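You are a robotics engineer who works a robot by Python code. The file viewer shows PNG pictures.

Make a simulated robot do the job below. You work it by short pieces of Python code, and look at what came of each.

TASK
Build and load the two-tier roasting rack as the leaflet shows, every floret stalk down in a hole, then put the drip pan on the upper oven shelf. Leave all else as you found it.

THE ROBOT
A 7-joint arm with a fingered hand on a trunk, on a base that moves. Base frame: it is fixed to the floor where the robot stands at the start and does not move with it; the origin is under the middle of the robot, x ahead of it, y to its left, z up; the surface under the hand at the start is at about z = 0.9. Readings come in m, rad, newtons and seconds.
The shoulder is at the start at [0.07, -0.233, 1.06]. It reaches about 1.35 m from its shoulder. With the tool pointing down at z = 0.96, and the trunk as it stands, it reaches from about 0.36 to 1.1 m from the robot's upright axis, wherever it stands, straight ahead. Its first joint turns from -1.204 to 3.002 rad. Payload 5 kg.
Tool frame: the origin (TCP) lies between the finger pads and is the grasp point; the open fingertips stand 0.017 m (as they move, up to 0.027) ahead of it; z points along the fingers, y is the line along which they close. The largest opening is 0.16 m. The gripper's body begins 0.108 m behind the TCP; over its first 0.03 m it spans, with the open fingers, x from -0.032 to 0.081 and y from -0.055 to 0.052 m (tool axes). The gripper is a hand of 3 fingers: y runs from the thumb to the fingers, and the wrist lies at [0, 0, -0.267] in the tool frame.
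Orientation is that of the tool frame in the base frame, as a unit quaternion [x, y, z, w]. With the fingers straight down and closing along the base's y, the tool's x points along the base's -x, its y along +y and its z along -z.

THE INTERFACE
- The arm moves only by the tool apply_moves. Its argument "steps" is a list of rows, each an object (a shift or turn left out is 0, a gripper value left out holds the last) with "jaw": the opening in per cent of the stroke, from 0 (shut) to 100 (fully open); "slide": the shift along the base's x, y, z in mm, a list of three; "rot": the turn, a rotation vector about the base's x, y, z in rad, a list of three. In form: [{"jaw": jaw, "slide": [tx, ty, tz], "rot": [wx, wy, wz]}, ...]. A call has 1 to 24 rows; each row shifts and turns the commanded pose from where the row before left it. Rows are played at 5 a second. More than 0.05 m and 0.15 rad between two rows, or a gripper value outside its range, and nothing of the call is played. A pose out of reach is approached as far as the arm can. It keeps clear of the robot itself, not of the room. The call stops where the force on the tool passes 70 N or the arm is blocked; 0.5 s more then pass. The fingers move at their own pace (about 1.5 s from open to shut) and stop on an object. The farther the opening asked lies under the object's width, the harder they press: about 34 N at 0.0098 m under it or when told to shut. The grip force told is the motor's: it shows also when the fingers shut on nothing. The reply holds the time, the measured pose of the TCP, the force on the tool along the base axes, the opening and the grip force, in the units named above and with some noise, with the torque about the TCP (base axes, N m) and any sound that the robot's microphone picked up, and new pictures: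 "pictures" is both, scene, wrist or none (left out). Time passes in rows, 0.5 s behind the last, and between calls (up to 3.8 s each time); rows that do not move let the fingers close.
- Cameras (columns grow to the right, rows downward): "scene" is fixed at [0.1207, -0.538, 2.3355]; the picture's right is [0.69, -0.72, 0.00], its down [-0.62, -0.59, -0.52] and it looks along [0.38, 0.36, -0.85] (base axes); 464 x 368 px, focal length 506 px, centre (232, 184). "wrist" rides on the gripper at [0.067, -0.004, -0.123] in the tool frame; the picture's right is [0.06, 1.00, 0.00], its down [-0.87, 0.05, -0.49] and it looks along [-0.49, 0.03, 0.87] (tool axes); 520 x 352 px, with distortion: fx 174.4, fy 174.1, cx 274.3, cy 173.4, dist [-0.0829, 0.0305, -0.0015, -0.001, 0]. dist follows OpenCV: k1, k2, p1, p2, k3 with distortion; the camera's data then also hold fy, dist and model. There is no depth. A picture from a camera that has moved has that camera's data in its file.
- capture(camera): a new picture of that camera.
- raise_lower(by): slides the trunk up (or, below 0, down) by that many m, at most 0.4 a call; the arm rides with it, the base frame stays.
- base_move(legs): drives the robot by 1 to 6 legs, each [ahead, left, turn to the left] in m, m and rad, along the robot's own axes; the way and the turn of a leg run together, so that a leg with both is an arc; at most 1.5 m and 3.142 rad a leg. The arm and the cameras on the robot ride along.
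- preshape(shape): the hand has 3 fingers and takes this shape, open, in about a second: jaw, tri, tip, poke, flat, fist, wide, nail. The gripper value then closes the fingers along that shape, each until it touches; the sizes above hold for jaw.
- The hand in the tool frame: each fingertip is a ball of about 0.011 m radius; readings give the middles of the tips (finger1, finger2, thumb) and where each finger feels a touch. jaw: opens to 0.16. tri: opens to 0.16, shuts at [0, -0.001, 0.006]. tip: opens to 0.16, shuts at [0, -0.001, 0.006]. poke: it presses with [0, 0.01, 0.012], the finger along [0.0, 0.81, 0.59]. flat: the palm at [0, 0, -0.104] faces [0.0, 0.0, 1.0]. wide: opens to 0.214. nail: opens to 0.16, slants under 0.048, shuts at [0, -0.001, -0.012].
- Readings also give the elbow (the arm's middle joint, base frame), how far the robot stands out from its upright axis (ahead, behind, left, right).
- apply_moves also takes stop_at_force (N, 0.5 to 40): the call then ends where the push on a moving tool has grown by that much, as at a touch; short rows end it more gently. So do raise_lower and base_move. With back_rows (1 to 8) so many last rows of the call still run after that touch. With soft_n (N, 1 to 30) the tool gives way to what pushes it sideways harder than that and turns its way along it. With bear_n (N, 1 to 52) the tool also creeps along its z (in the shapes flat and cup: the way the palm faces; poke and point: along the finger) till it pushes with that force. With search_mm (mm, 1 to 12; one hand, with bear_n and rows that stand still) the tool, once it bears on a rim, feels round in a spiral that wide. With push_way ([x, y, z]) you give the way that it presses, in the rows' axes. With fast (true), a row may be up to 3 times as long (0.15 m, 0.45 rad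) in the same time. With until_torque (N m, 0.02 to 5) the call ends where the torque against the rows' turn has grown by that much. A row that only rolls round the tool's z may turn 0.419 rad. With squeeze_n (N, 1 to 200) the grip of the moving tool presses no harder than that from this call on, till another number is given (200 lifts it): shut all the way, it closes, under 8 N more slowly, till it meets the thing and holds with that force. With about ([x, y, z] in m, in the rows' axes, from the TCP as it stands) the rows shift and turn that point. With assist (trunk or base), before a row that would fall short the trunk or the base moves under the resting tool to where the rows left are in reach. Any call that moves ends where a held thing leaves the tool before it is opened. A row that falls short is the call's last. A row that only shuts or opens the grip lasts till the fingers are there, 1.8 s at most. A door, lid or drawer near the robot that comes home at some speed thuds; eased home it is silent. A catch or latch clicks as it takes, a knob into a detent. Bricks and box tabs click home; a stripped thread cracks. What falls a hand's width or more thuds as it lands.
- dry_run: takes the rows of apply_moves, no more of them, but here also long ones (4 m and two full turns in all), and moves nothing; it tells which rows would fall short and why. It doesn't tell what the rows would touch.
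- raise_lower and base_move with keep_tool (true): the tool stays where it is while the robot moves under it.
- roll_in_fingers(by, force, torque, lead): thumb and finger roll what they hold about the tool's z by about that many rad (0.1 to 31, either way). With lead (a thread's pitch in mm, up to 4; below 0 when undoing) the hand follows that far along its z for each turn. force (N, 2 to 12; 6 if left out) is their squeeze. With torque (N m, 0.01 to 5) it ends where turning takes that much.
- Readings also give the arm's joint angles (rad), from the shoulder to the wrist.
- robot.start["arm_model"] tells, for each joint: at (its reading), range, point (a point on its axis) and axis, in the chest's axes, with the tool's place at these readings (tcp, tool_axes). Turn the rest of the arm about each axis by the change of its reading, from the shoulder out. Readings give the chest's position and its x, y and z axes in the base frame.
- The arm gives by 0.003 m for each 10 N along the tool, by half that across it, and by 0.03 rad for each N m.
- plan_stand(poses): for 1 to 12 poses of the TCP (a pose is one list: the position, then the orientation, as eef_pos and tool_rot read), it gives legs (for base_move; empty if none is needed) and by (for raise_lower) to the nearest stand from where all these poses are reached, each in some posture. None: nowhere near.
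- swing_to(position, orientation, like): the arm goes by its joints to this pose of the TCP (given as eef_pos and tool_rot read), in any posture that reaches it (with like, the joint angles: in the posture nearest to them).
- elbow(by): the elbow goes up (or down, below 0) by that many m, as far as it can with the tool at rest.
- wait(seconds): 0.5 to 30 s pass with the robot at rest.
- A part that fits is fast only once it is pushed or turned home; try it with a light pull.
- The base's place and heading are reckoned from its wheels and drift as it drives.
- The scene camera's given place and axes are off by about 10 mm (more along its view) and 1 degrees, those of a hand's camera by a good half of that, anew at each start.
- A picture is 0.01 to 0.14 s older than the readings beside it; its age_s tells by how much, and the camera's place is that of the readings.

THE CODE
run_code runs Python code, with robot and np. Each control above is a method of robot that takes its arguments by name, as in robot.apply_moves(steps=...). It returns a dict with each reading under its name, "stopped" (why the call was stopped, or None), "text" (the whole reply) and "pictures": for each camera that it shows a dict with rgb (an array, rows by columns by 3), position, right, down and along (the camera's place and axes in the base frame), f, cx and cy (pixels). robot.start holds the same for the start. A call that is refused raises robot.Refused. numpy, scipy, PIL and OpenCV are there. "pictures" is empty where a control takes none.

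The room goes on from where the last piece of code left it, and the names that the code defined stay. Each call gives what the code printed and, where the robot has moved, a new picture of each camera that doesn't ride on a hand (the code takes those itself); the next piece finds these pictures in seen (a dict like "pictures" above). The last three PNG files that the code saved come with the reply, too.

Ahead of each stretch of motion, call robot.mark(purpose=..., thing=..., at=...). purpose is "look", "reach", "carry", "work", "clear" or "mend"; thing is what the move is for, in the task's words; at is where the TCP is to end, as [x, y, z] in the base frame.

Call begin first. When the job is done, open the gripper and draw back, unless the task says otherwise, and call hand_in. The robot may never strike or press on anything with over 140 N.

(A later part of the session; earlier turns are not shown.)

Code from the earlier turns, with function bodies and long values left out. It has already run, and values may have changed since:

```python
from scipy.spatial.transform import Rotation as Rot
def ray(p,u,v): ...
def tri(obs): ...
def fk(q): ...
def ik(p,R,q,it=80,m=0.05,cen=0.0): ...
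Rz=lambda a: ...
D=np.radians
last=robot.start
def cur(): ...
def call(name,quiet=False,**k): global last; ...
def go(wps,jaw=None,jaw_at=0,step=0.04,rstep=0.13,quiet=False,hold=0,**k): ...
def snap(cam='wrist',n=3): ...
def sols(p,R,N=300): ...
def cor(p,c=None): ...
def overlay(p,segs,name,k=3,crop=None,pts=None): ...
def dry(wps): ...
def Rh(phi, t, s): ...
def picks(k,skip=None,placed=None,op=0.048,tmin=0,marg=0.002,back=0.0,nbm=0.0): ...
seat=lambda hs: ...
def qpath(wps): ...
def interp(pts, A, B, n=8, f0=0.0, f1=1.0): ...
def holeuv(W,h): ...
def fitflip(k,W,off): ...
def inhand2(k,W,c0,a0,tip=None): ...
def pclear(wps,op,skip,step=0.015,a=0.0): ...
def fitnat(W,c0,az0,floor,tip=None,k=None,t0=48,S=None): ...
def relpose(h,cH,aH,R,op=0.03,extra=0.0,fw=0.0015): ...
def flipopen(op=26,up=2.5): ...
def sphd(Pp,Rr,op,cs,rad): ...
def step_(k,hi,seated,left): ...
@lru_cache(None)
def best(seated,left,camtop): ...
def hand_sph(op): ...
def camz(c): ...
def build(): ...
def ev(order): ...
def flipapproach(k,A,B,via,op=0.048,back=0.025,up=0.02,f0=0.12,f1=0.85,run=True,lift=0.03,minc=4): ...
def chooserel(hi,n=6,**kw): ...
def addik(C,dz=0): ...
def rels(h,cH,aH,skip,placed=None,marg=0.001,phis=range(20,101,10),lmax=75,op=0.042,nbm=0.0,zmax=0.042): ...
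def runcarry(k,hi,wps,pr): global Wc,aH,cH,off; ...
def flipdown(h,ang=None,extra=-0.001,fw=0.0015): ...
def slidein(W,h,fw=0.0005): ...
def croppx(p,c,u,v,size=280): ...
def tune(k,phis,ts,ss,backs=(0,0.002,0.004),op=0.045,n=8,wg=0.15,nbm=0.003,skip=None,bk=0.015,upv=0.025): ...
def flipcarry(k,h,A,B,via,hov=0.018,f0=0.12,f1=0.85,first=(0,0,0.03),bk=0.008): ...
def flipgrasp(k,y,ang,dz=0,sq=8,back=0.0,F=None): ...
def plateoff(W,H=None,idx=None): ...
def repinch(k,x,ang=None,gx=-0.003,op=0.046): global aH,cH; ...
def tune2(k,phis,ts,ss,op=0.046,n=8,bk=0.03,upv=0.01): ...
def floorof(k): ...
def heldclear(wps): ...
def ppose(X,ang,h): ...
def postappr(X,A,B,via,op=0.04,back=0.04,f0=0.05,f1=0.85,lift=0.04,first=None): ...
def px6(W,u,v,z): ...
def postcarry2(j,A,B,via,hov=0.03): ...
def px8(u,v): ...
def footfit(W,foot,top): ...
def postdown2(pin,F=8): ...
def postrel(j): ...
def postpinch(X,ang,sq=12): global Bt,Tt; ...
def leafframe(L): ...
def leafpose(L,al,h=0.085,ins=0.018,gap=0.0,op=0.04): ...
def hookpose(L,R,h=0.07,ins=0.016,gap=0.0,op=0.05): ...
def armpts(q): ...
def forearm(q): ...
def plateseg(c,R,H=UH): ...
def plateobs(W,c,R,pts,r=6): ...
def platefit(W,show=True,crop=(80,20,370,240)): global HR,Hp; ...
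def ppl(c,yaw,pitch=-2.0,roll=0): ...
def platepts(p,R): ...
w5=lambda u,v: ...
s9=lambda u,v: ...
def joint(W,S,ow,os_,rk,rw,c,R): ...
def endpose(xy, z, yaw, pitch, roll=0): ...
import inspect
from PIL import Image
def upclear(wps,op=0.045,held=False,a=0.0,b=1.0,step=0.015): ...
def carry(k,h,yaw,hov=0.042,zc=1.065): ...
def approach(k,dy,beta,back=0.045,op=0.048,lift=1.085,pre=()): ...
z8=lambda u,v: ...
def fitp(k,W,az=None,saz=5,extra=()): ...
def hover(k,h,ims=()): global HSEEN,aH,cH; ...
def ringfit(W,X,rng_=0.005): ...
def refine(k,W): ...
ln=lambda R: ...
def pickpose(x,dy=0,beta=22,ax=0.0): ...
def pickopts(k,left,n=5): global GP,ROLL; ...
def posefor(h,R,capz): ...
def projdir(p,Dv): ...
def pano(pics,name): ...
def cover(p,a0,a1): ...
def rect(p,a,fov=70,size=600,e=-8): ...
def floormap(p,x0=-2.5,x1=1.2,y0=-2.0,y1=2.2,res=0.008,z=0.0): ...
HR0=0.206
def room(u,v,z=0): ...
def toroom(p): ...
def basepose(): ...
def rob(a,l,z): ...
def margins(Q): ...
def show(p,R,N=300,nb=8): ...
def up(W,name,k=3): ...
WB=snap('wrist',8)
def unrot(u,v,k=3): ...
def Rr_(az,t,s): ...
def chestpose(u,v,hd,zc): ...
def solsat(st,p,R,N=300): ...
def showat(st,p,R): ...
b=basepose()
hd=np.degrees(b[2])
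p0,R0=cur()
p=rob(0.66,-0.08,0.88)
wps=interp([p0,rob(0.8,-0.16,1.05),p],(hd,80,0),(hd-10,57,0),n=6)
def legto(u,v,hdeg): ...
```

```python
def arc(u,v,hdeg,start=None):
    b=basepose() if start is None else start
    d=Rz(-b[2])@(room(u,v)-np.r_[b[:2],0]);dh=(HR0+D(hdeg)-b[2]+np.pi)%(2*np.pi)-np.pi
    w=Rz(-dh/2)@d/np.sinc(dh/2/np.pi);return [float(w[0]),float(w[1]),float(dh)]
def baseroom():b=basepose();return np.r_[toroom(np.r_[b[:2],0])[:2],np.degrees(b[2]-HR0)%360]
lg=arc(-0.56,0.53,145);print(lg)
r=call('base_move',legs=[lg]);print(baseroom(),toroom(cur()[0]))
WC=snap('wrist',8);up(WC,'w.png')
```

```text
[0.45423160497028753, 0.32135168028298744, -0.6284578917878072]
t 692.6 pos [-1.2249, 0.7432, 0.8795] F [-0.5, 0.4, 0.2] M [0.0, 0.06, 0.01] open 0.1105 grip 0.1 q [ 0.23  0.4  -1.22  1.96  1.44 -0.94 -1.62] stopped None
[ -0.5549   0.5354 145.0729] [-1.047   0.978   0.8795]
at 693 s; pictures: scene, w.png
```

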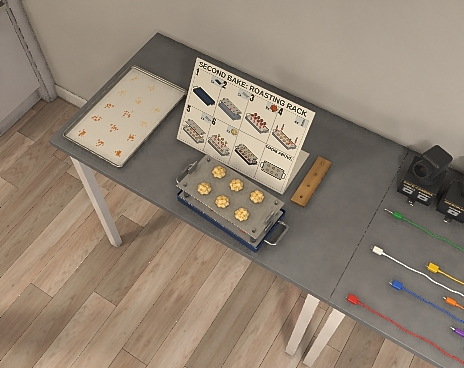

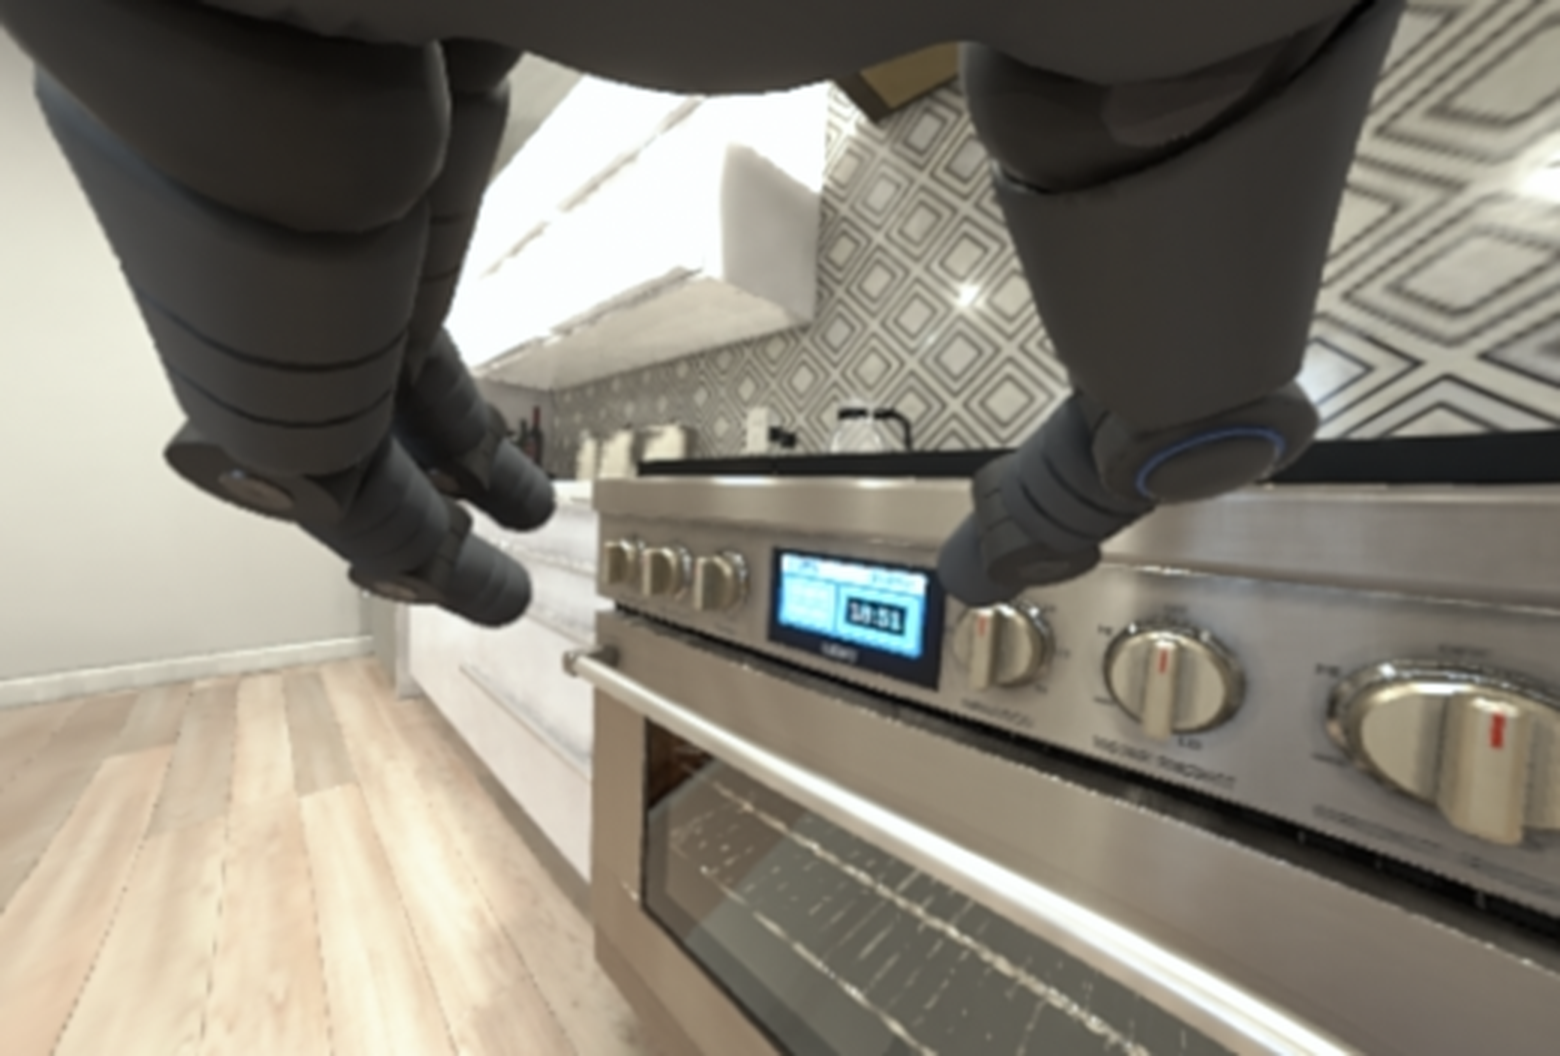

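```python
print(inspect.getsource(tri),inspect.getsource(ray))
pc=cor(WC);cam=toroom(pc['position']);print('cam',cam)
def rr_(W,u,v,rot=True,k=3):
    uv=unrot(u,v,k) if rot else ((u+0.5)/k-0.5,(v+0.5)/k-0.5)
    d=ray(cor(W),*uv);d=d[1] if isinstance(d,tuple) else d
    return toroom(cor(W)['position']),toroom(d/np.linalg.norm(d))
def onplane(W,u,v,ax,val,**k):
    o,d=rr_(W,u,v,**k);return o+d*(val-o[ax])/d[ax]
def lineplane(W,pts,**k):
    Dv=np.array([rr_(W,u,v,**k)[1] for u,v in pts]);n=np.linalg.svd(Dv)[2][-1];return n
n1=lineplane(WC,[(597,663),(900,832),(1320,1050)]) # bar
n2=lineplane(WC,[(615,607),(1000,745),(1555,940)]) # door top gap
n3=lineplane(WC,[(600,481),(960,480),(1555,487)]) # range top
print(n1,n2,n3)
for a,b in((n1,n3),(n2,n3)):
    d=np.cross(a,b);d/=np.linalg.norm(d);print(d,np.degrees(np.arctan2(d[1],d[0])))
o1,d1=rr_(WB,978,955);o2,d2=rr_(WC,595,481)
t=np.linalg.lstsq(np.c_[d1,-d2],o2-o1,rcond=None)[0];print(o1+t[0]*d1,o2+t[1]*d2)
for n,uv in [('toe',(480,760)),('toe2',(590,915)),('fridge',(400,698))]:print(n,onplane(WC,*uv,2,0))
```

```text
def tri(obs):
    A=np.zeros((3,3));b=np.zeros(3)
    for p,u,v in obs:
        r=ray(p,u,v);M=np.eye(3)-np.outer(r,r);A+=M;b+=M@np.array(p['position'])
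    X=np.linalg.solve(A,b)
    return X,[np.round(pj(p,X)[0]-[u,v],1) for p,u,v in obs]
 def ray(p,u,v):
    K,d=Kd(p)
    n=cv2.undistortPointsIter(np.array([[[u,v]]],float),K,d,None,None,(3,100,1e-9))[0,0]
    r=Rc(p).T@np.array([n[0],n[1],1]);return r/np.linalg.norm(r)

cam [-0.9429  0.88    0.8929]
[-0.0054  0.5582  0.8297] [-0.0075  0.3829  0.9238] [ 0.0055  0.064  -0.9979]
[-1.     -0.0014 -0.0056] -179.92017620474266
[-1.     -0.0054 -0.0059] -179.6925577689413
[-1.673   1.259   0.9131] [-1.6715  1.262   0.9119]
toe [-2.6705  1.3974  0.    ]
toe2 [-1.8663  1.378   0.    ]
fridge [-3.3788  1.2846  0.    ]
at 693 s; pictures: none, as the robot has not moved
```

```python
WC=snap('wrist',16)
im=Image.fromarray(np.clip(WC['rgb'],0,255).astype('uint8')).rotate(180)
im.crop((170,185,270,265)).resize((1200,960),Image.LANCZOS).save('w.png')
im.crop((180,220,440,352)).resize((1560,792),Image.LANCZOS).save('w2.png')
VF=1.26
for n,uv in [('door top far',(596,613)),('door top',(1000,760)),('door top near',(1555,960)),('door bottom far',(594,955)),('door bottom',(690,1055)),('window tl',(645,715)),('window bl',(642,905)),('bracket',(607,660)),('panel bottom',(597,595)),('display c',(853,610)),('knob1',(640,565)),('knob4',(1020,645)),('knob5',(1178,678)),('knob6',(1450,745))]:
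    print(n,np.round(onplane(WC,*uv,1,VF),3))
for v in (1.19,1.2,1.21,1.22):print(v,[np.round(onplane(WC,*uv,1,v),3) for uv in [(570,662),(900,832),(1320,1050)]])
```

```text
door top far [-1.649  1.26   0.712]
door top [-1.064  1.26   0.721]
door top near [-0.865  1.26   0.73 ]
door bottom far [-1.632  1.26   0.151]
door bottom [-1.383  1.26   0.198]
window tl [-1.507  1.26   0.602]
window bl [-1.5    1.26   0.328]
bracket [-1.612  1.26   0.65 ]
panel bottom [-1.648  1.26   0.74 ]
display c [-1.196  1.26   0.804]
knob1 [-1.533  1.26   0.801]
knob4 [-1.059  1.26   0.806]
knob5 [-0.973  1.26   0.806]
knob6 [-0.885  1.26   0.804]
1.19 [array([-1.588,  1.19 ,  0.665]), array([-1.099,  1.19 ,  0.679]), array([-0.917,  1.19 ,  0.687])]
1.2 [array([-1.609,  1.2  ,  0.657]), array([-1.104,  1.2  ,  0.673]), array([-0.916,  1.2  ,  0.68 ])]
1.21 [array([-1.629,  1.21 ,  0.65 ]), array([-1.109,  1.21 ,  0.666]), array([-0.915,  1.21 ,  0.674])]
1.22 [array([-1.65 ,  1.22 ,  0.643]), array([-1.114,  1.22 ,  0.659]), array([-0.914,  1.22 ,  0.667])]
at 693 s; pictures: w.png, w2.png
```

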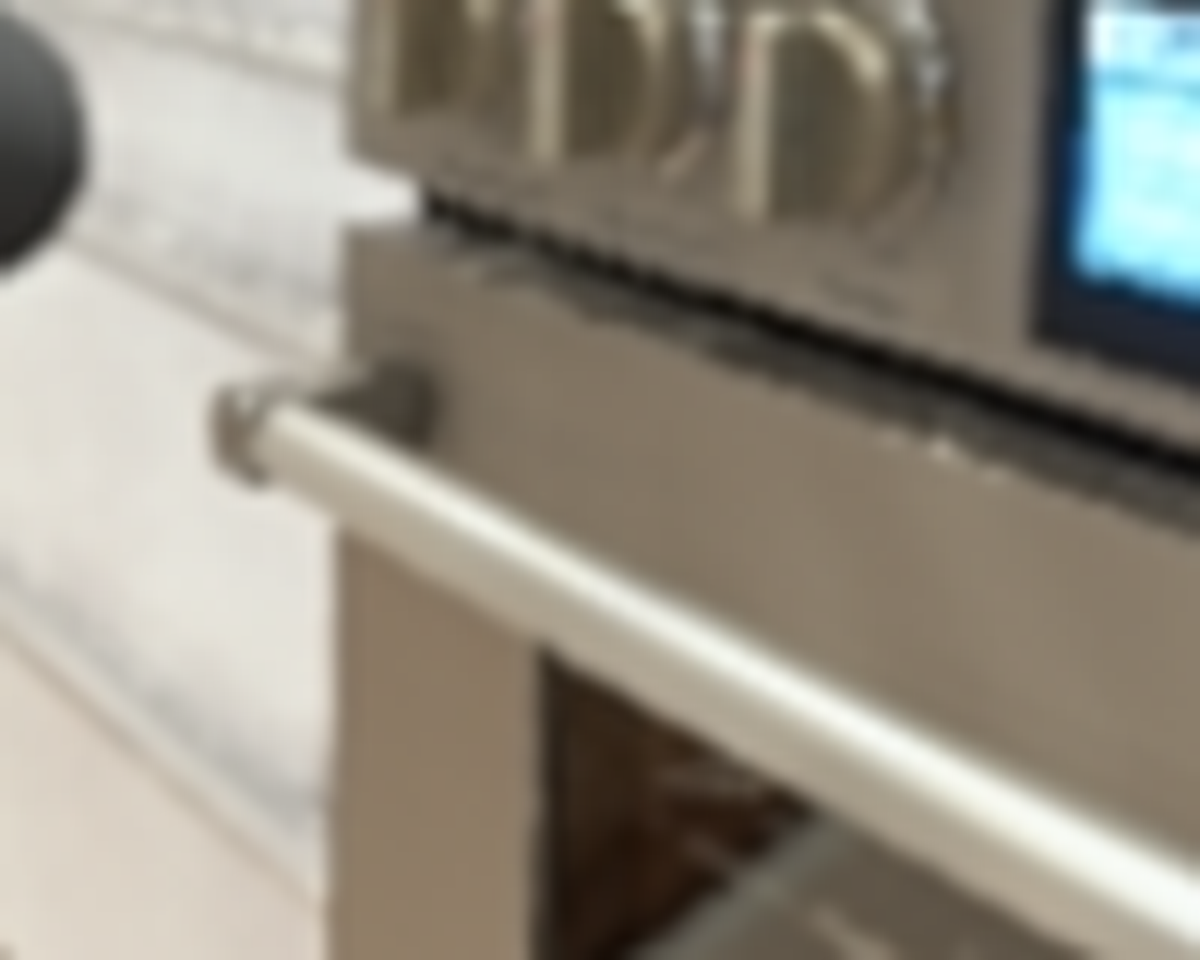

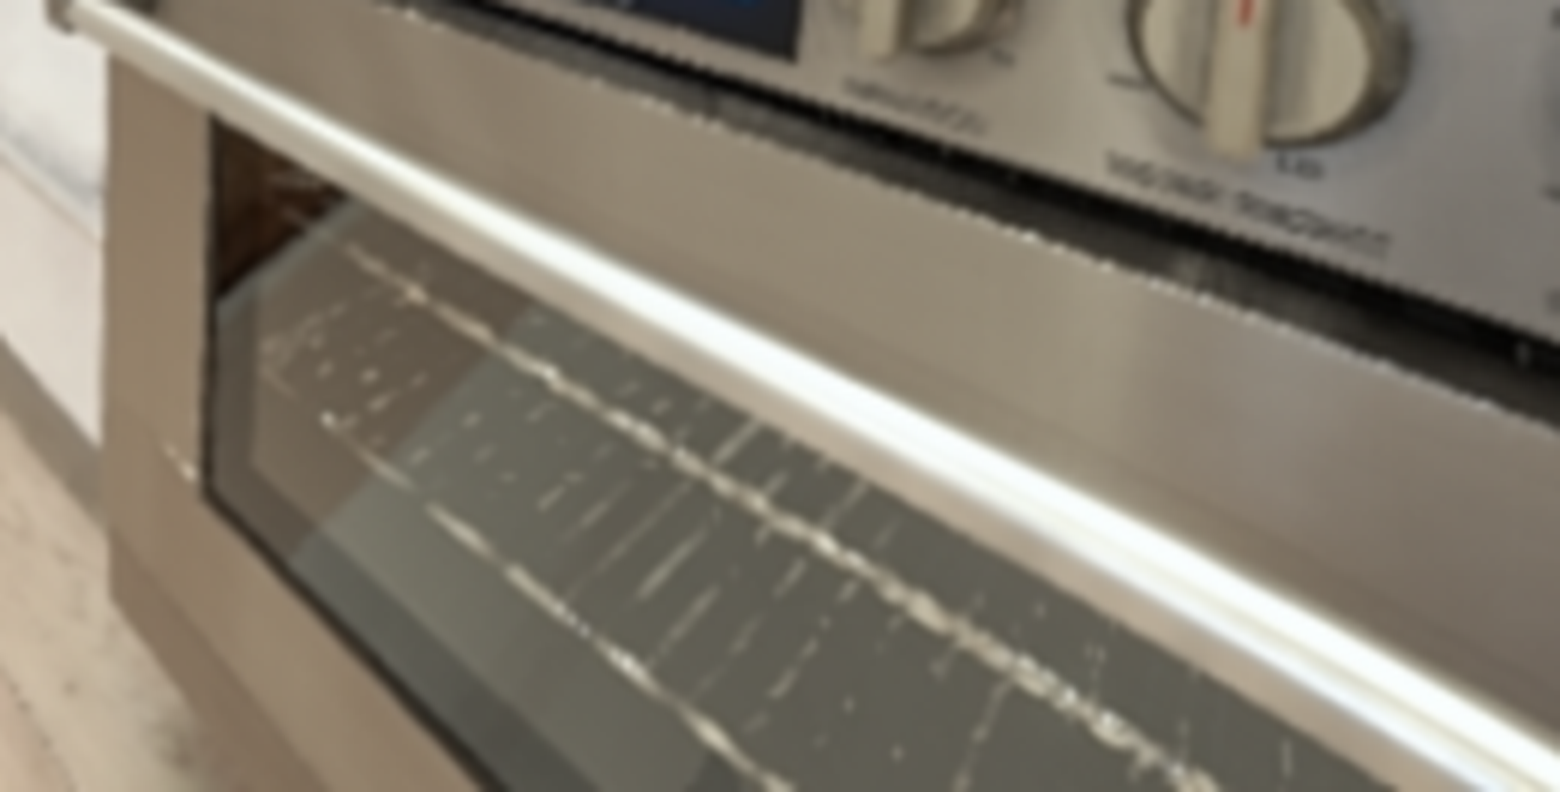

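```python
HV,HZ=1.27,0.225   # hinge guess (room v,z)
BAR0=np.array([-0.83,1.205,0.665])
RM=Rz(HR0)
def Rdoor(th):return Rot.from_rotvec([D(th),0,0]).as_matrix()
def doorpose(th,P0,R0room):
    h=np.array([0,HV,HZ]);return RM@(h+Rdoor(th)@(P0-h)),RM@Rdoor(th)@R0room
def track(st,poses,q0s=None,N=200):
    c,Rb=chestpose(*st);p,R=poses[0];Q,sw,el=sols(Rb.T@(p-c),Rb.T@R,N);out=[]
    for lo in range(-45,180,30):
        i=np.where((sw>=lo)&(sw<lo+30))[0]
        if not len(i):continue
        j=i[np.argmax(margins(Q[i]).min(1))];q=Q[j];Qs=[];em=0
        for p,R in poses:
            q,e=ik(Rb.T@(p-c),Rb.T@R,q,it=40,m=0.02,cen=0.05);Qs.append(q);em=max(em,e)
        Qs=np.array(Qs);E=np.array([toroom(c+Rb@fk(q)[2][3]) for q in Qs])
        out.append((round(margins(Qs).min(),2),round(em,4),round(sw[j]),np.round(Qs[0],2),np.round(Qs[-1],2),np.round(E[0],2),np.round(E[-1],2)))
    return out
for st in [(-0.08,0.6,160,1.0),(-0.08,0.6,160,0.85),(-0.05,0.7,170,0.95),(0.0,0.65,160,0.9)]:
    Rg=Rh(170,82,90)
    poses=[doorpose(th,BAR0,Rg) for th in range(0,91,10)]
    print(st,np.round(toroom(poses[-1][0]),2),np.round(toroom(poses[-1][0]-0.267*poses[-1][1][:,2]),2))
    for o in track(st,poses):print('  ',o)
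```

```text
(-0.08, 0.6, 160, 1.0) [-0.83  0.83  0.16] [-0.57  0.79  0.11]
   (np.float64(0.33), np.float64(0.0), -16, array([ 0.22, -0.07,  0.41,  1.95, -0.7 , -0.68,  0.23]), array([ 0.15, -0.07, -0.65,  0.73,  0.63,  0.74, -1.12]), array([-0.23,  0.88,  0.46]), array([-0.2 ,  0.84,  0.45]))
   (np.float64(0.34), np.float64(0.0), 9, array([ 0.16,  0.18,  0.17,  1.96, -0.48, -0.61,  0.4 ]), array([ 0.17, -0.06, -0.7 ,  0.71,  0.69,  0.72, -1.06]), array([-0.15,  1.  ,  0.46]), array([-0.2 ,  0.84,  0.46]))
   (np.float64(0.34), np.float64(0.0), 18, array([ 0.14,  0.29,  0.08,  1.97, -0.39, -0.59,  0.48]), array([ 0.18, -0.06, -0.73,  0.7 ,  0.73,  0.71, -1.03]), array([-0.12,  1.05,  0.48]), array([-0.21,  0.84,  0.46]))
   (np.float64(0.34), np.float64(0.0), 75, array([ 0.53,  1.  , -0.92,  1.97,  0.28, -0.57,  1.  ]), array([ 0.26, -0.06, -1.  ,  0.55,  1.02,  0.57, -0.73]), array([-0.09,  1.34,  0.73]), array([-0.25,  0.85,  0.47]))
   (np.float64(0.32), np.float64(0.0), 104, array([ 1.24,  1.08, -1.86,  1.96,  0.59, -0.64,  1.24]), array([ 0.28, -0.07, -1.08,  0.5 ,  1.08,  0.52, -0.65]), array([-0.17,  1.39,  0.9 ]), array([-0.26,  0.85,  0.47]))
   (np.float64(0.31), np.float64(0.0), 109, array([ 1.31,  1.07, -1.95,  1.96,  0.62, -0.65,  1.26]), array([ 0.28, -0.07, -1.08,  0.5 ,  1.08,  0.52, -0.65]), array([-0.18,  1.39,  0.91]), array([-0.26,  0.84,  0.47]))
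(-0.08, 0.6, 160, 0.85) [-0.83  0.83  0.16] [-0.57  0.79  0.11]
   (np.float64(0.3), np.float64(0.0), -26, array([ 0.44, -0.1 ,  0.5 ,  2.06, -0.99, -0.94,  0.48]), array([ 0.06,  0.12, -0.78,  1.3 ,  0.63,  0.35, -1.25]), array([-0.34,  0.91,  0.36]), array([-0.11,  0.91,  0.29]))
   (np.float64(0.33), np.float64(0.0), 3, array([ 0.36,  0.16,  0.27,  2.07, -0.79, -0.86,  0.64]), array([ 0.08,  0.14, -0.82,  1.3 ,  0.67,  0.34, -1.22]), array([-0.25,  1.02,  0.35]), array([-0.12,  0.92,  0.3 ]))
   (np.float64(0.33), np.float64(0.0), 16, array([ 0.33,  0.31,  0.14,  2.08, -0.67, -0.82,  0.73]), array([ 0.09,  0.15, -0.85,  1.29,  0.7 ,  0.32, -1.19]), array([-0.21,  1.09,  0.36]), array([-0.12,  0.93,  0.3 ]))
   (np.float64(0.33), np.float64(0.0), 45, array([ 0.36,  0.7 , -0.2 ,  2.09, -0.36, -0.75,  0.97]), array([ 0.16,  0.19, -1.  ,  1.27,  0.84,  0.26, -1.1 ]), array([-0.12,  1.25,  0.46]), array([-0.15,  0.96,  0.31]))
   (np.float64(0.26), np.float64(0.0), 102, array([ 1.52,  1.17, -1.87,  2.09,  0.26, -0.73,  1.46]), array([ 0.27,  0.24, -1.23,  1.23,  1.02,  0.13, -0.96]), array([-0.14,  1.41,  0.83]), array([-0.19,  1.  ,  0.32]))
   (np.float64(0.24), np.float64(0.0), 110, array([ 1.66,  1.15, -2.05,  2.09,  0.31, -0.74,  1.49]), array([ 0.28,  0.24, -1.24,  1.23,  1.03,  0.13, -0.96]), array([-0.15,  1.41,  0.86]), array([-0.19,  1.  ,  0.32]))
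   (np.float64(0.02), np.float64(0.4256), 137, array([-0.96,  2.32,  0.3 ,  2.08,  0.65, -0.81,  1.75]), array([-1.13,  2.55,  0.29,  2.2 ,  0.49, -0.72,  0.34]), array([-0.25,  1.34,  1.05]), array([-0.38,  1.29,  1.02]))
(-0.05, 0.7, 170, 0.95) [-0.83  0.83  0.16] [-0.57  0.79  0.11]
   (np.float64(0.28), np.float64(0.0), -21, array([ 0.19, -0.12,  0.45,  2.13, -0.59, -0.82,  0.19]), array([ 0.12, -0.04, -0.7 ,  0.9 ,  0.81,  0.55, -1.11]), array([-0.23,  0.93,  0.41]), array([-0.19,  0.92,  0.4 ]))
   (np.float64(0.35), np.float64(0.0), -3, array([ 0.13,  0.05,  0.3 ,  2.13, -0.44, -0.8 ,  0.3 ]), array([ 0.12, -0.04, -0.72,  0.9 ,  0.83,  0.54, -1.09]), array([-0.18,  1.01,  0.4 ]), array([-0.19,  0.92,  0.4 ]))
   (np.float64(0.35), np.float64(0.0), 18, array([ 0.08,  0.3 ,  0.1 ,  2.14, -0.24, -0.77,  0.45]), array([ 0.14, -0.03, -0.76,  0.89,  0.87,  0.52, -1.06]), array([-0.13,  1.13,  0.42]), array([-0.19,  0.93,  0.4 ]))
   (np.float64(0.36), np.float64(0.0), 75, array([ 0.44,  1.07, -0.83,  2.13,  0.42, -0.79,  0.92]), array([ 0.2 ,  0.  , -0.94,  0.83,  1.03,  0.41, -0.91]), array([-0.15,  1.45,  0.7 ]), array([-0.22,  0.94,  0.41]))
   (np.float64(0.18), np.float64(0.0), 104, array([ 1.29,  1.17, -1.91,  2.12,  0.72, -0.86,  1.13]), array([ 0.21,  0.01, -0.99,  0.81,  1.07,  0.37, -0.87]), array([-0.23,  1.48,  0.87]), array([-0.23,  0.95,  0.41]))
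   (np.float64(0.18), np.float64(0.0), 107, array([ 1.35,  1.16, -1.98,  2.12,  0.74, -0.86,  1.15]), array([ 0.21,  0.01, -0.99,  0.81,  1.07,  0.37, -0.87]), array([-0.24,  1.48,  0.88]), array([-0.23,  0.95,  0.41]))
   (np.float64(0.02), np.float64(0.4951), 150, array([-1.13,  2.55,  0.02,  2.1 ,  1.27, -1.07,  1.54]), array([-1.13,  2.55,  0.25,  2.19,  0.38, -0.77,  0.52]), array([-0.46,  1.33,  1.12]), array([-0.46,  1.33,  1.12]))
(0.0, 0.65, 160, 0.9) [-0.83  0.83  0.16] [-0.57  0.79  0.11]
   (np.float64(0.29), np.float64(0.0), -21, array([ 0.38, -0.11,  0.27,  1.94, -0.55, -0.86,  0.18]), array([ 0.25, -0.03, -0.92,  0.89,  0.8 ,  0.42, -1.05]), array([-0.23,  0.93,  0.4 ]), array([-0.16,  0.91,  0.37]))
   (np.float64(0.38), np.float64(0.0), 12, array([ 0.35,  0.22, -0.02,  1.95, -0.37, -0.79,  0.45]), array([ 0.28, -0.02, -0.99,  0.87,  0.86,  0.38, -1.  ]), array([-0.16,  1.09,  0.4 ]), array([-0.17,  0.92,  0.37]))
   (np.float64(0.38), np.float64(0.0), 17, array([ 0.35,  0.27, -0.06,  1.95, -0.34, -0.78,  0.5 ]), array([ 0.28, -0.02, -1.  ,  0.87,  0.87,  0.37, -0.98]), array([-0.15,  1.12,  0.41]), array([-0.17,  0.92,  0.37]))
   (np.float64(0.39), np.float64(0.0), 75, array([ 0.86,  0.93, -1.09,  1.96,  0.15, -0.75,  1.14]), array([ 0.37,  0.01, -1.25,  0.8 ,  1.05,  0.21, -0.8 ]), array([-0.11,  1.4 ,  0.68]), array([-0.2 ,  0.94,  0.38]))
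   (np.float64(0.28), np.float64(0.0), 98, array([ 1.35,  0.98, -1.74,  1.95,  0.32, -0.78,  1.37]), array([ 0.39,  0.01, -1.31,  0.79,  1.08,  0.17, -0.76]), array([-0.15,  1.43,  0.82]), array([-0.21,  0.95,  0.39]))
   (np.float64(0.26), np.float64(0.0), 107, array([ 1.49,  0.96, -1.92,  1.95,  0.37, -0.79,  1.44]), array([ 0.39,  0.01, -1.31,  0.79,  1.09,  0.16, -0.76]), array([-0.17,  1.43,  0.86]), array([-0.21,  0.95,  0.39]))
   (np.float64(0.02), np.float64(0.4981), 136, array([-1.13,  2.49,  0.41,  1.94,  0.63, -0.9 ,  1.85]), array([-1.13,  2.55,  0.34,  2.16,  0.41, -0.64,  0.38]), array([-0.28,  1.35,  1.07]), array([-0.3 ,  1.34,  1.07]))
at 693 s; pictures: none, as the robot has not moved
```

```python
robot.mark(purpose='reach',thing='oven door',at=[float(v) for v in room(-0.82,1.205,0.665)])
lg=arc(-0.04,0.58,157);print(lg)
r=call('base_move',legs=[lg]);print(baseroom(),toroom(cur()[0]))
r=call('raise_lower',by=-0.2);print(toroom(cur()[0]),toroom(last['elbow']))
WD=snap('wrist',12);up(WD,'w.png')
```

```text
[-0.429702346909358, -0.28886871579523493, 0.2081669256310974]
t 696.1 pos [-0.7968, 0.767, 0.8797] F [-0.5, 0.3, -0.1] M [0.01, -0.01, 0.04] open 0.1105 grip 0.0 q [ 0.23  0.4  -1.22  1.96  1.44 -0.94 -1.62] stopped None
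[ -0.0546   0.5782 156.6467] [-0.6231  0.9138  0.8797]
t 698.8 pos [-0.7981, 0.7669, 0.6804] F [-0.8, 0.5, -0.6] M [-0.01, 0.05, -0.02] open 0.1105 grip 0.1 q [ 0.23  0.4  -1.22  1.96  1.44 -0.94 -1.62] stopped None
[-0.6244  0.9139  0.6804] [-0.0715  1.0466  0.7953]
at 699 s; pictures: scene, w.png
```

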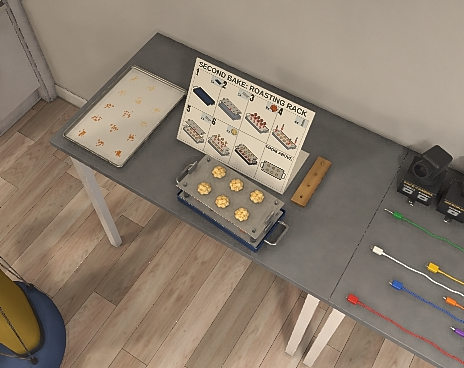

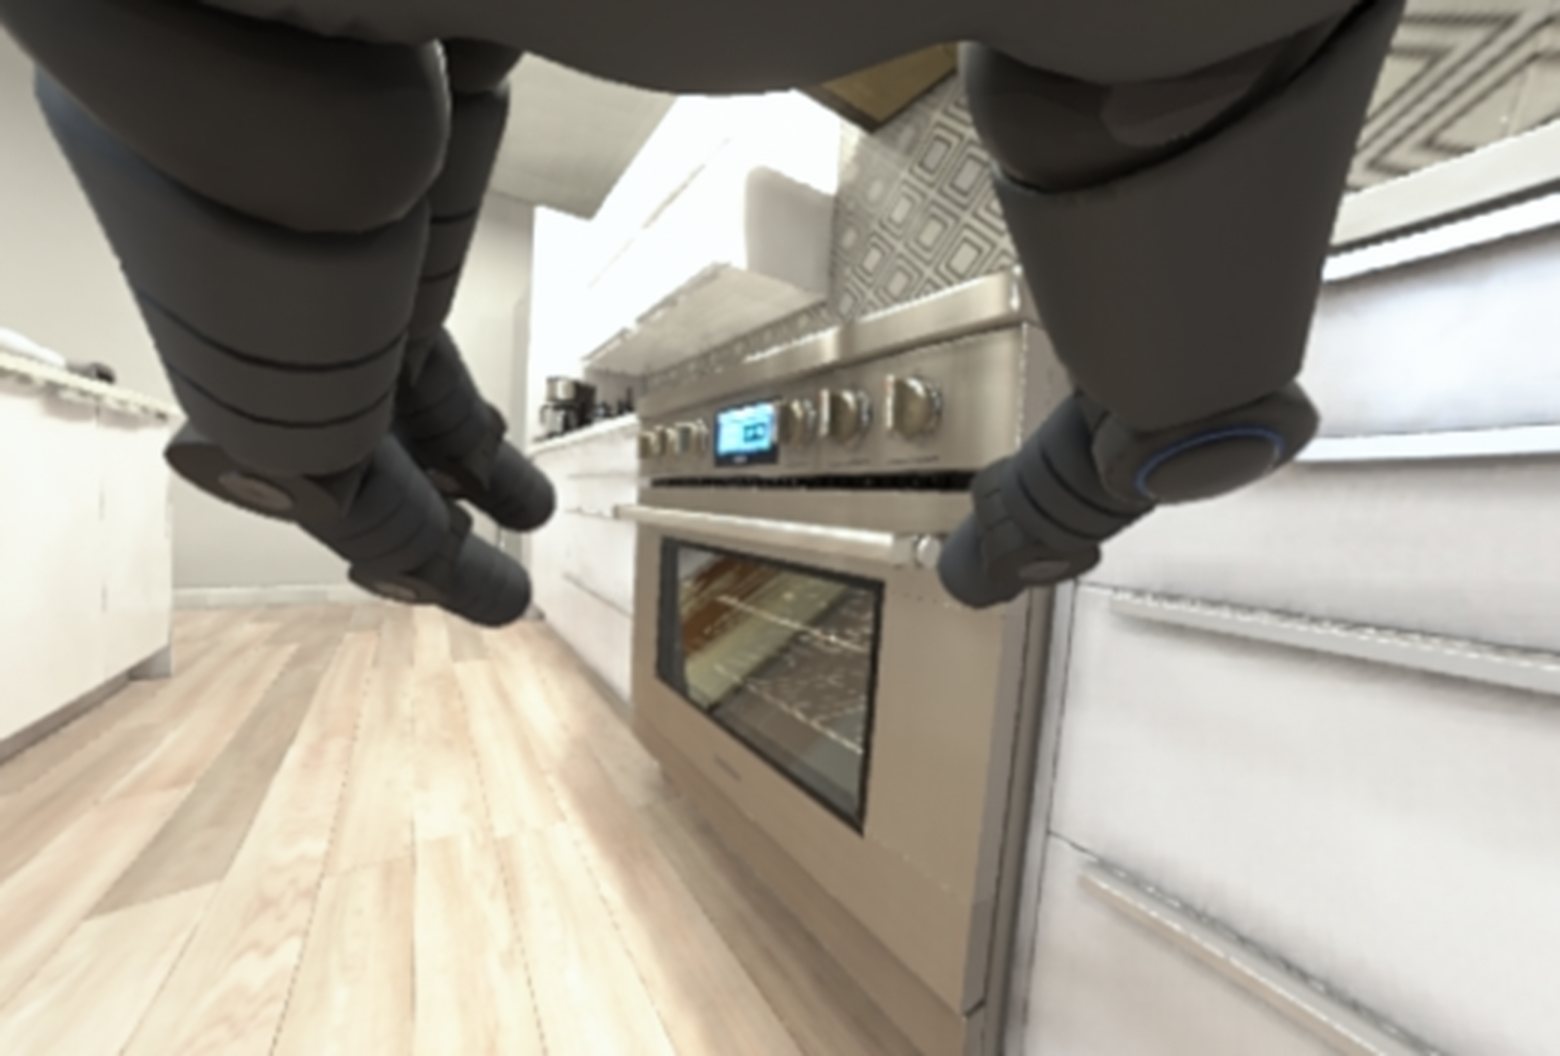

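```python
def tri2(a,b):
    (W1,u1,v1),(W2,u2,v2)=a,b;o1,d1=rr_(W1,u1,v1);o2,d2=rr_(W2,u2,v2)
    t=np.linalg.lstsq(np.c_[d1,-d2],o2-o1,rcond=None)[0];A=o1+t[0]*d1;B=o2+t[1]*d2;return np.round((A+B)/2,3),round(np.linalg.norm(A-B),4)
print(toroom(cor(WD)['position']))
print('display tl',tri2((WC,777,548),(WD,716,412)),'br',tri2((WC,937,690),(WD,778,464)),'bl',tri2((WC,769,641),(WD,714,466)))
print('knob6',tri2((WC,1490,765),(WD,893,405)))
nC=lineplane(WC,[(597,663),(900,832),(1320,1050)]);nD=lineplane(WD,[(630,511),(760,527),(890,546)])
oC=toroom(cor(WC)['position']);oD=toroom(cor(WD)['position'])
for u in (-0.85,-1.0,-1.3):print('bar',u,np.linalg.solve(np.array([nC[1:],nD[1:]]),[nC@oC-nC[0]*u,nD@oD-nD[0]*u]))
for VF in (1.25,1.26):
  print(VF)
  for n,uv in [('door bottom near',(963,1015)),('door edge',(1003,610)),('door bottom far',(634,735)),('kick bottom far',(662,770)),('win br',(863,833)),('win tr',(883,580)),('top corner',(1020,322)),('door top',(960,490))]:print('  ',n,np.round(onplane(WD,*uv,1,VF),3))
im=Image.fromarray(np.clip(WD['rgb'],0,255).astype('uint8')).rotate(180)
im.crop((270,140,370,220)).resize((1200,960),Image.LANCZOS).save('w.png')
im.crop((280,280,380,352)).resize((1200,864),Image.LANCZOS).save('w2.png')
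```

```text
[-0.5016  0.8394  0.6938]
display tl (array([-1.302,  1.273,  0.845]), np.float64(0.0042)) br (array([-1.126,  1.283,  0.749]), np.float64(0.0)) bl (array([-1.304,  1.274,  0.75 ]), np.float64(0.0013))
knob6 (array([-0.88 ,  1.248,  0.801]), np.float64(0.0032))
bar -0.85 [1.2301 0.658 ]
bar -1.0 [1.2282 0.6582]
bar -1.3 [1.2245 0.6588]
1.25
   door bottom near [-0.741  1.25   0.246]
   door edge [-0.746  1.25   0.616]
   door bottom far [-1.573  1.25   0.154]
   kick bottom far [-1.413  1.25   0.15 ]
   win br [-0.878  1.25   0.34 ]
   win tr [-0.88   1.25   0.619]
   top corner [-0.75   1.25   0.853]
   door top [-0.796  1.25   0.714]
1.26
   door bottom near [-0.747  1.26   0.235]
   door edge [-0.751  1.26   0.614]
   door bottom far [-1.599  1.26   0.141]
   kick bottom far [-1.435  1.26   0.137]
   win br [-0.887  1.26   0.331]
   win tr [-0.889  1.26   0.618]
   top corner [-0.756  1.26   0.857]
   door top [-0.803  1.26   0.715]
at 699 s; pictures: w.png, w2.png
```

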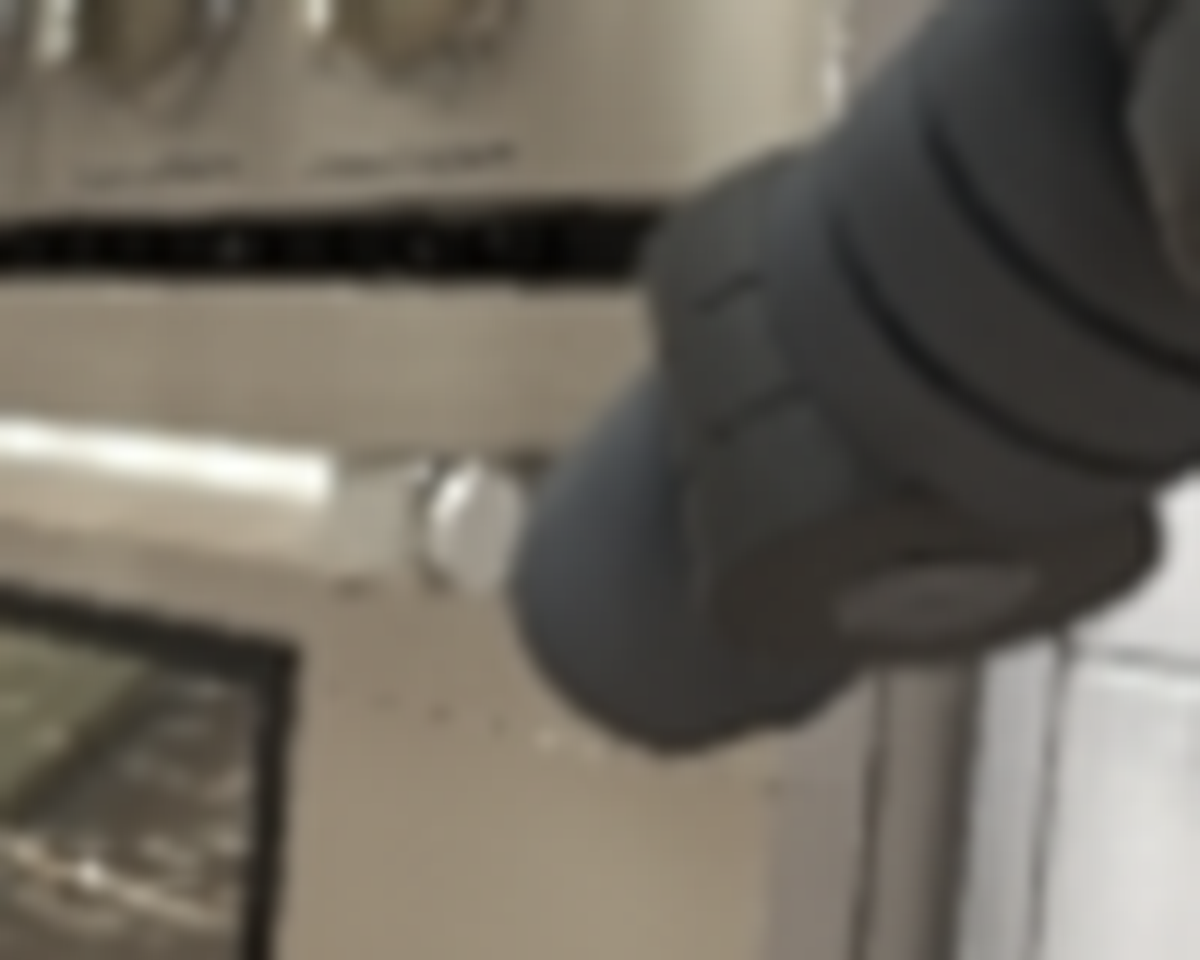

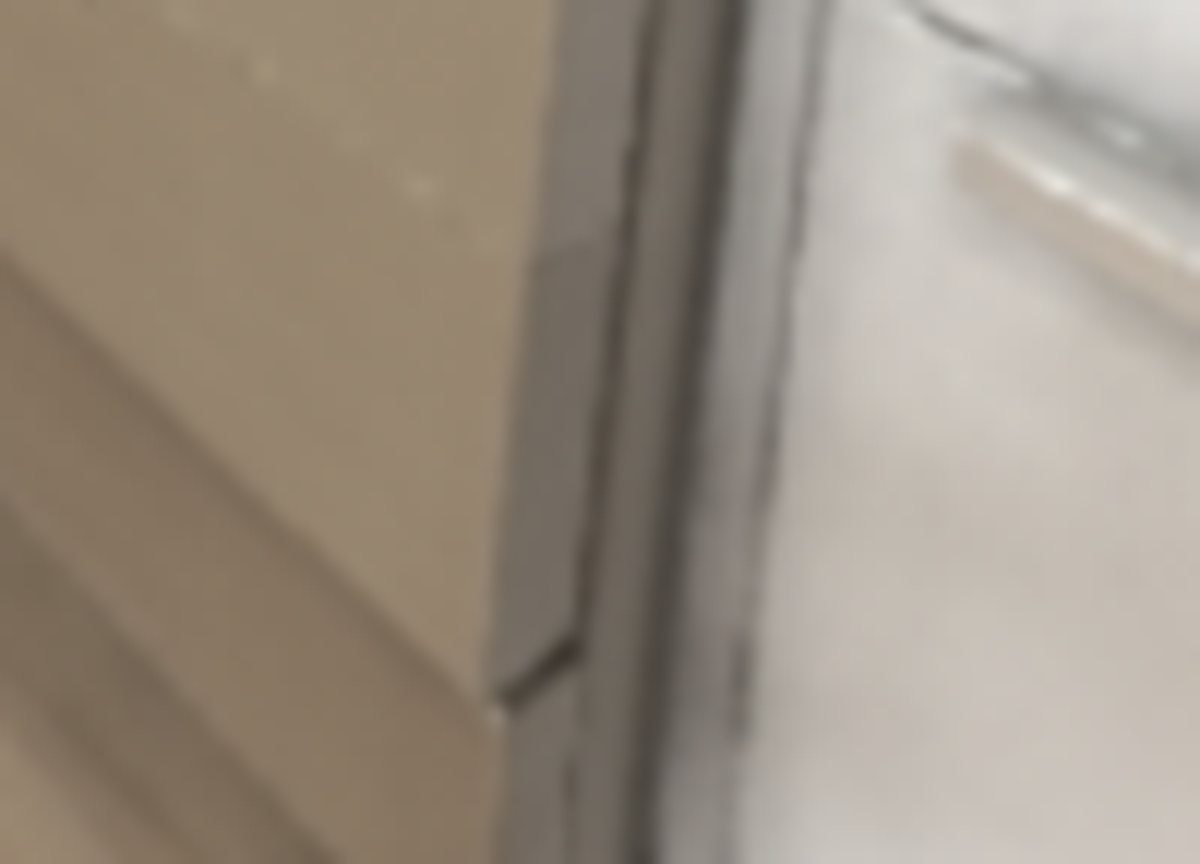

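```python
r=call('raise_lower',by=-0.29,keep_tool=True);print(toroom(cur()[0]),toroom(last['elbow']),last['chest position'])
print(onplane(WD,270*3+475/4,140*3+522/4,1,1.228),onplane(WD,270*3+330/4,140*3+515/4,1,1.228))
p0,R0=cur()
AZ0=baseroom()[2]-10+np.degrees(HR0)
pg=room(-0.69,1.20,0.665)
wps=interp([p0,room(-0.62,1.1,0.675),pg],(AZ0,57,0),(172+np.degrees(HR0),84,90),n=8,f1=0.9)
Q,e=qpath(wps);print(np.round(Q[::3],2),e);print([np.round(toroom(armpts(q)[3]),2) for q in Q[::3]],dry(wps)[:200])
```

```text
t 701.9 pos [-0.798, 0.7681, 0.6815] F [0.4, -0.4, 0.3] M [-0.01, -0.02, -0.05] open 0.1105 grip 0.0 q [ 0.   -0.03 -0.7   2.25  1.46 -0.86 -2.45] stopped None
  > out of reach, approached as far as the arm can: row 1
[-0.624   0.9151  0.6815] [-0.0684  0.7956  0.5795] [-0.1703, 0.5592, 1.1378]
[-0.8079  1.228   0.6584] [-0.8504  1.228   0.6554]
[[-0.09 -0.17 -0.56  2.26  1.27 -0.83 -2.48]
 [-0.12  0.35 -0.47  2.26  0.59 -0.88 -0.99]
 [-0.15  0.61 -0.3   2.13  0.16 -0.54  0.09]
 [-0.04  0.63 -0.23  1.89 -0.02 -0.22  0.61]] 4.344334102186022e-05
[array([-0.05,  0.71,  0.59]), array([0.08, 0.97, 0.61]), array([0.13, 1.09, 0.67]), array([0.09, 1.13, 0.68])] every row is in reach
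at 702 s; pictures: scene
```

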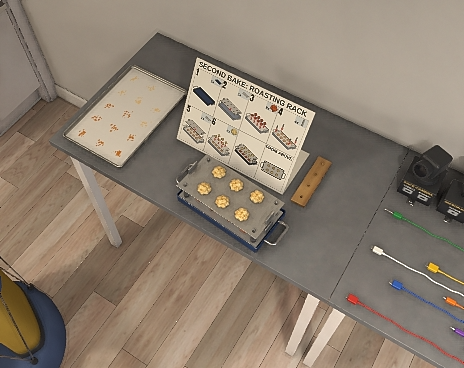

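```python
robot.mark(purpose='reach',thing='oven door handle',at=[float(v) for v in room(-0.85,1.228,0.658)])
r=go(wps,jaw=42,step=0.04,rstep=0.14);print(toroom(cur()[0]),toroom(last['elbow']),last['chest position'])
WE=snap('wrist',12)
def rot90(W,name,k=3):
    im=Image.fromarray(np.clip(W['rgb'],0,255).astype('uint8')).resize((520*k,352*k),Image.LANCZOS);im.save(name)
BV,BZ,BE=1.228,0.658,-0.808
def barseg(th=0):
    L=lambda u,v,z:doorpose(th,np.array([u,v,z]),np.eye(3))[0]
    return [[L(-1.6,BV,BZ),L(BE,BV,BZ)],[L(BE,BV+0.014*np.cos(t),BZ+0.014*np.sin(t)) for t in np.linspace(0,2*np.pi,13)],[L(-1.66,1.278,0.715),L(-0.76,1.278,0.715),L(-0.76,1.278,0.215),L(-1.66,1.278,0.215)]]
overlay(WE,barseg(),'w.png',3)
```

```text
t 705.6 pos [-0.9224, 1.0315, 0.6625] F [-0.1, -1.5, -0.3] M [-0.01, 0.02, -0.02] open 0.067 grip 0.0 q [-0.06  0.59 -0.2   1.9  -0.05 -0.23  0.57] stopped None
  > joints allow a turn about the tool's z of: [2.793, -3.84]
[-0.6919  1.1984  0.6625] [0.0877 1.1074 0.6693] [-0.1711, 0.5611, 1.137]
at 706 s; pictures: scene, w.png
```

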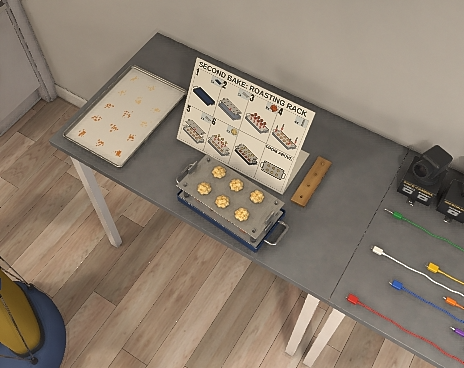

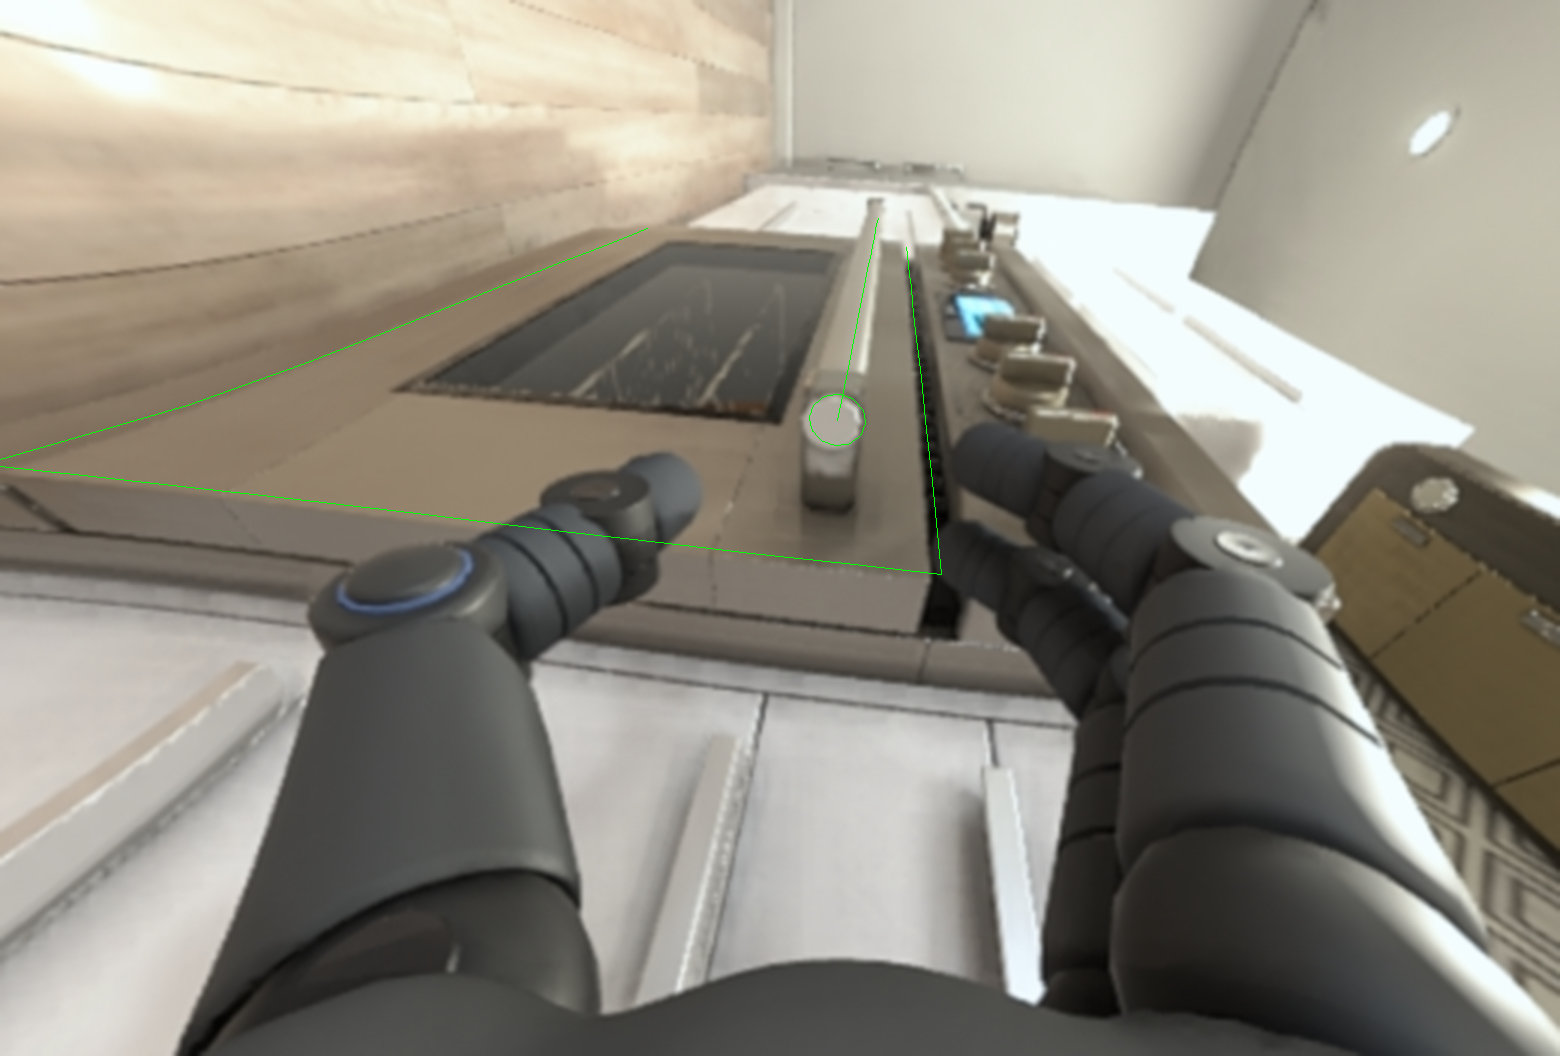

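```python
r=call('raise_lower',by=-0.15,keep_tool=True);print(toroom(cur()[0]),toroom(last['elbow']),last['chest position'])
RG=Rh(175,88,90);PG=np.array([-0.868,1.2275,0.6545])
wps=[(room(-0.765,1.222,0.657),RM@RG),(room(*PG),RM@RG)]
print(dry(wps+[doorpose(th,PG,RG) for th in range(15,91,15)])[:300])
r=go(wps,step=0.03,stop_at_force=10);print(toroom(cur()[0]),toroom(last['elbow']))
WF=snap('wrist',6);overlay(WF,barseg(),'w.png',3)
```

```text
t 708.5 pos [-0.9231, 1.0322, 0.6645] F [0.2, -0.8, -0.9] M [-0.01, -0.01, 0.02] open 0.067 grip 0.0 q [ 0.03  0.69 -0.13  2.1  -0.17 -0.46  0.75] stopped None
[-0.6925  1.1992  0.6645] [0.0715 1.1694 0.5557] [-0.1712, 0.5603, 0.9872]
every row is in reach
t 716.0 pos [-1.1, 1.022, 0.6517] F [0.2, -0.8, 0.4] M [-0.01, 0.03, -0.02] open 0.067 grip 0.1 q [ 0.35  0.53 -0.27  1.72 -0.21 -0.3   0.65] stopped None
  > joints allow a turn about the tool's z of: [2.967, -4.189]
[-0.8677  1.2254  0.6517] [-0.1021  1.1557  0.541 ]
at 716 s; pictures: scene, w.png
```

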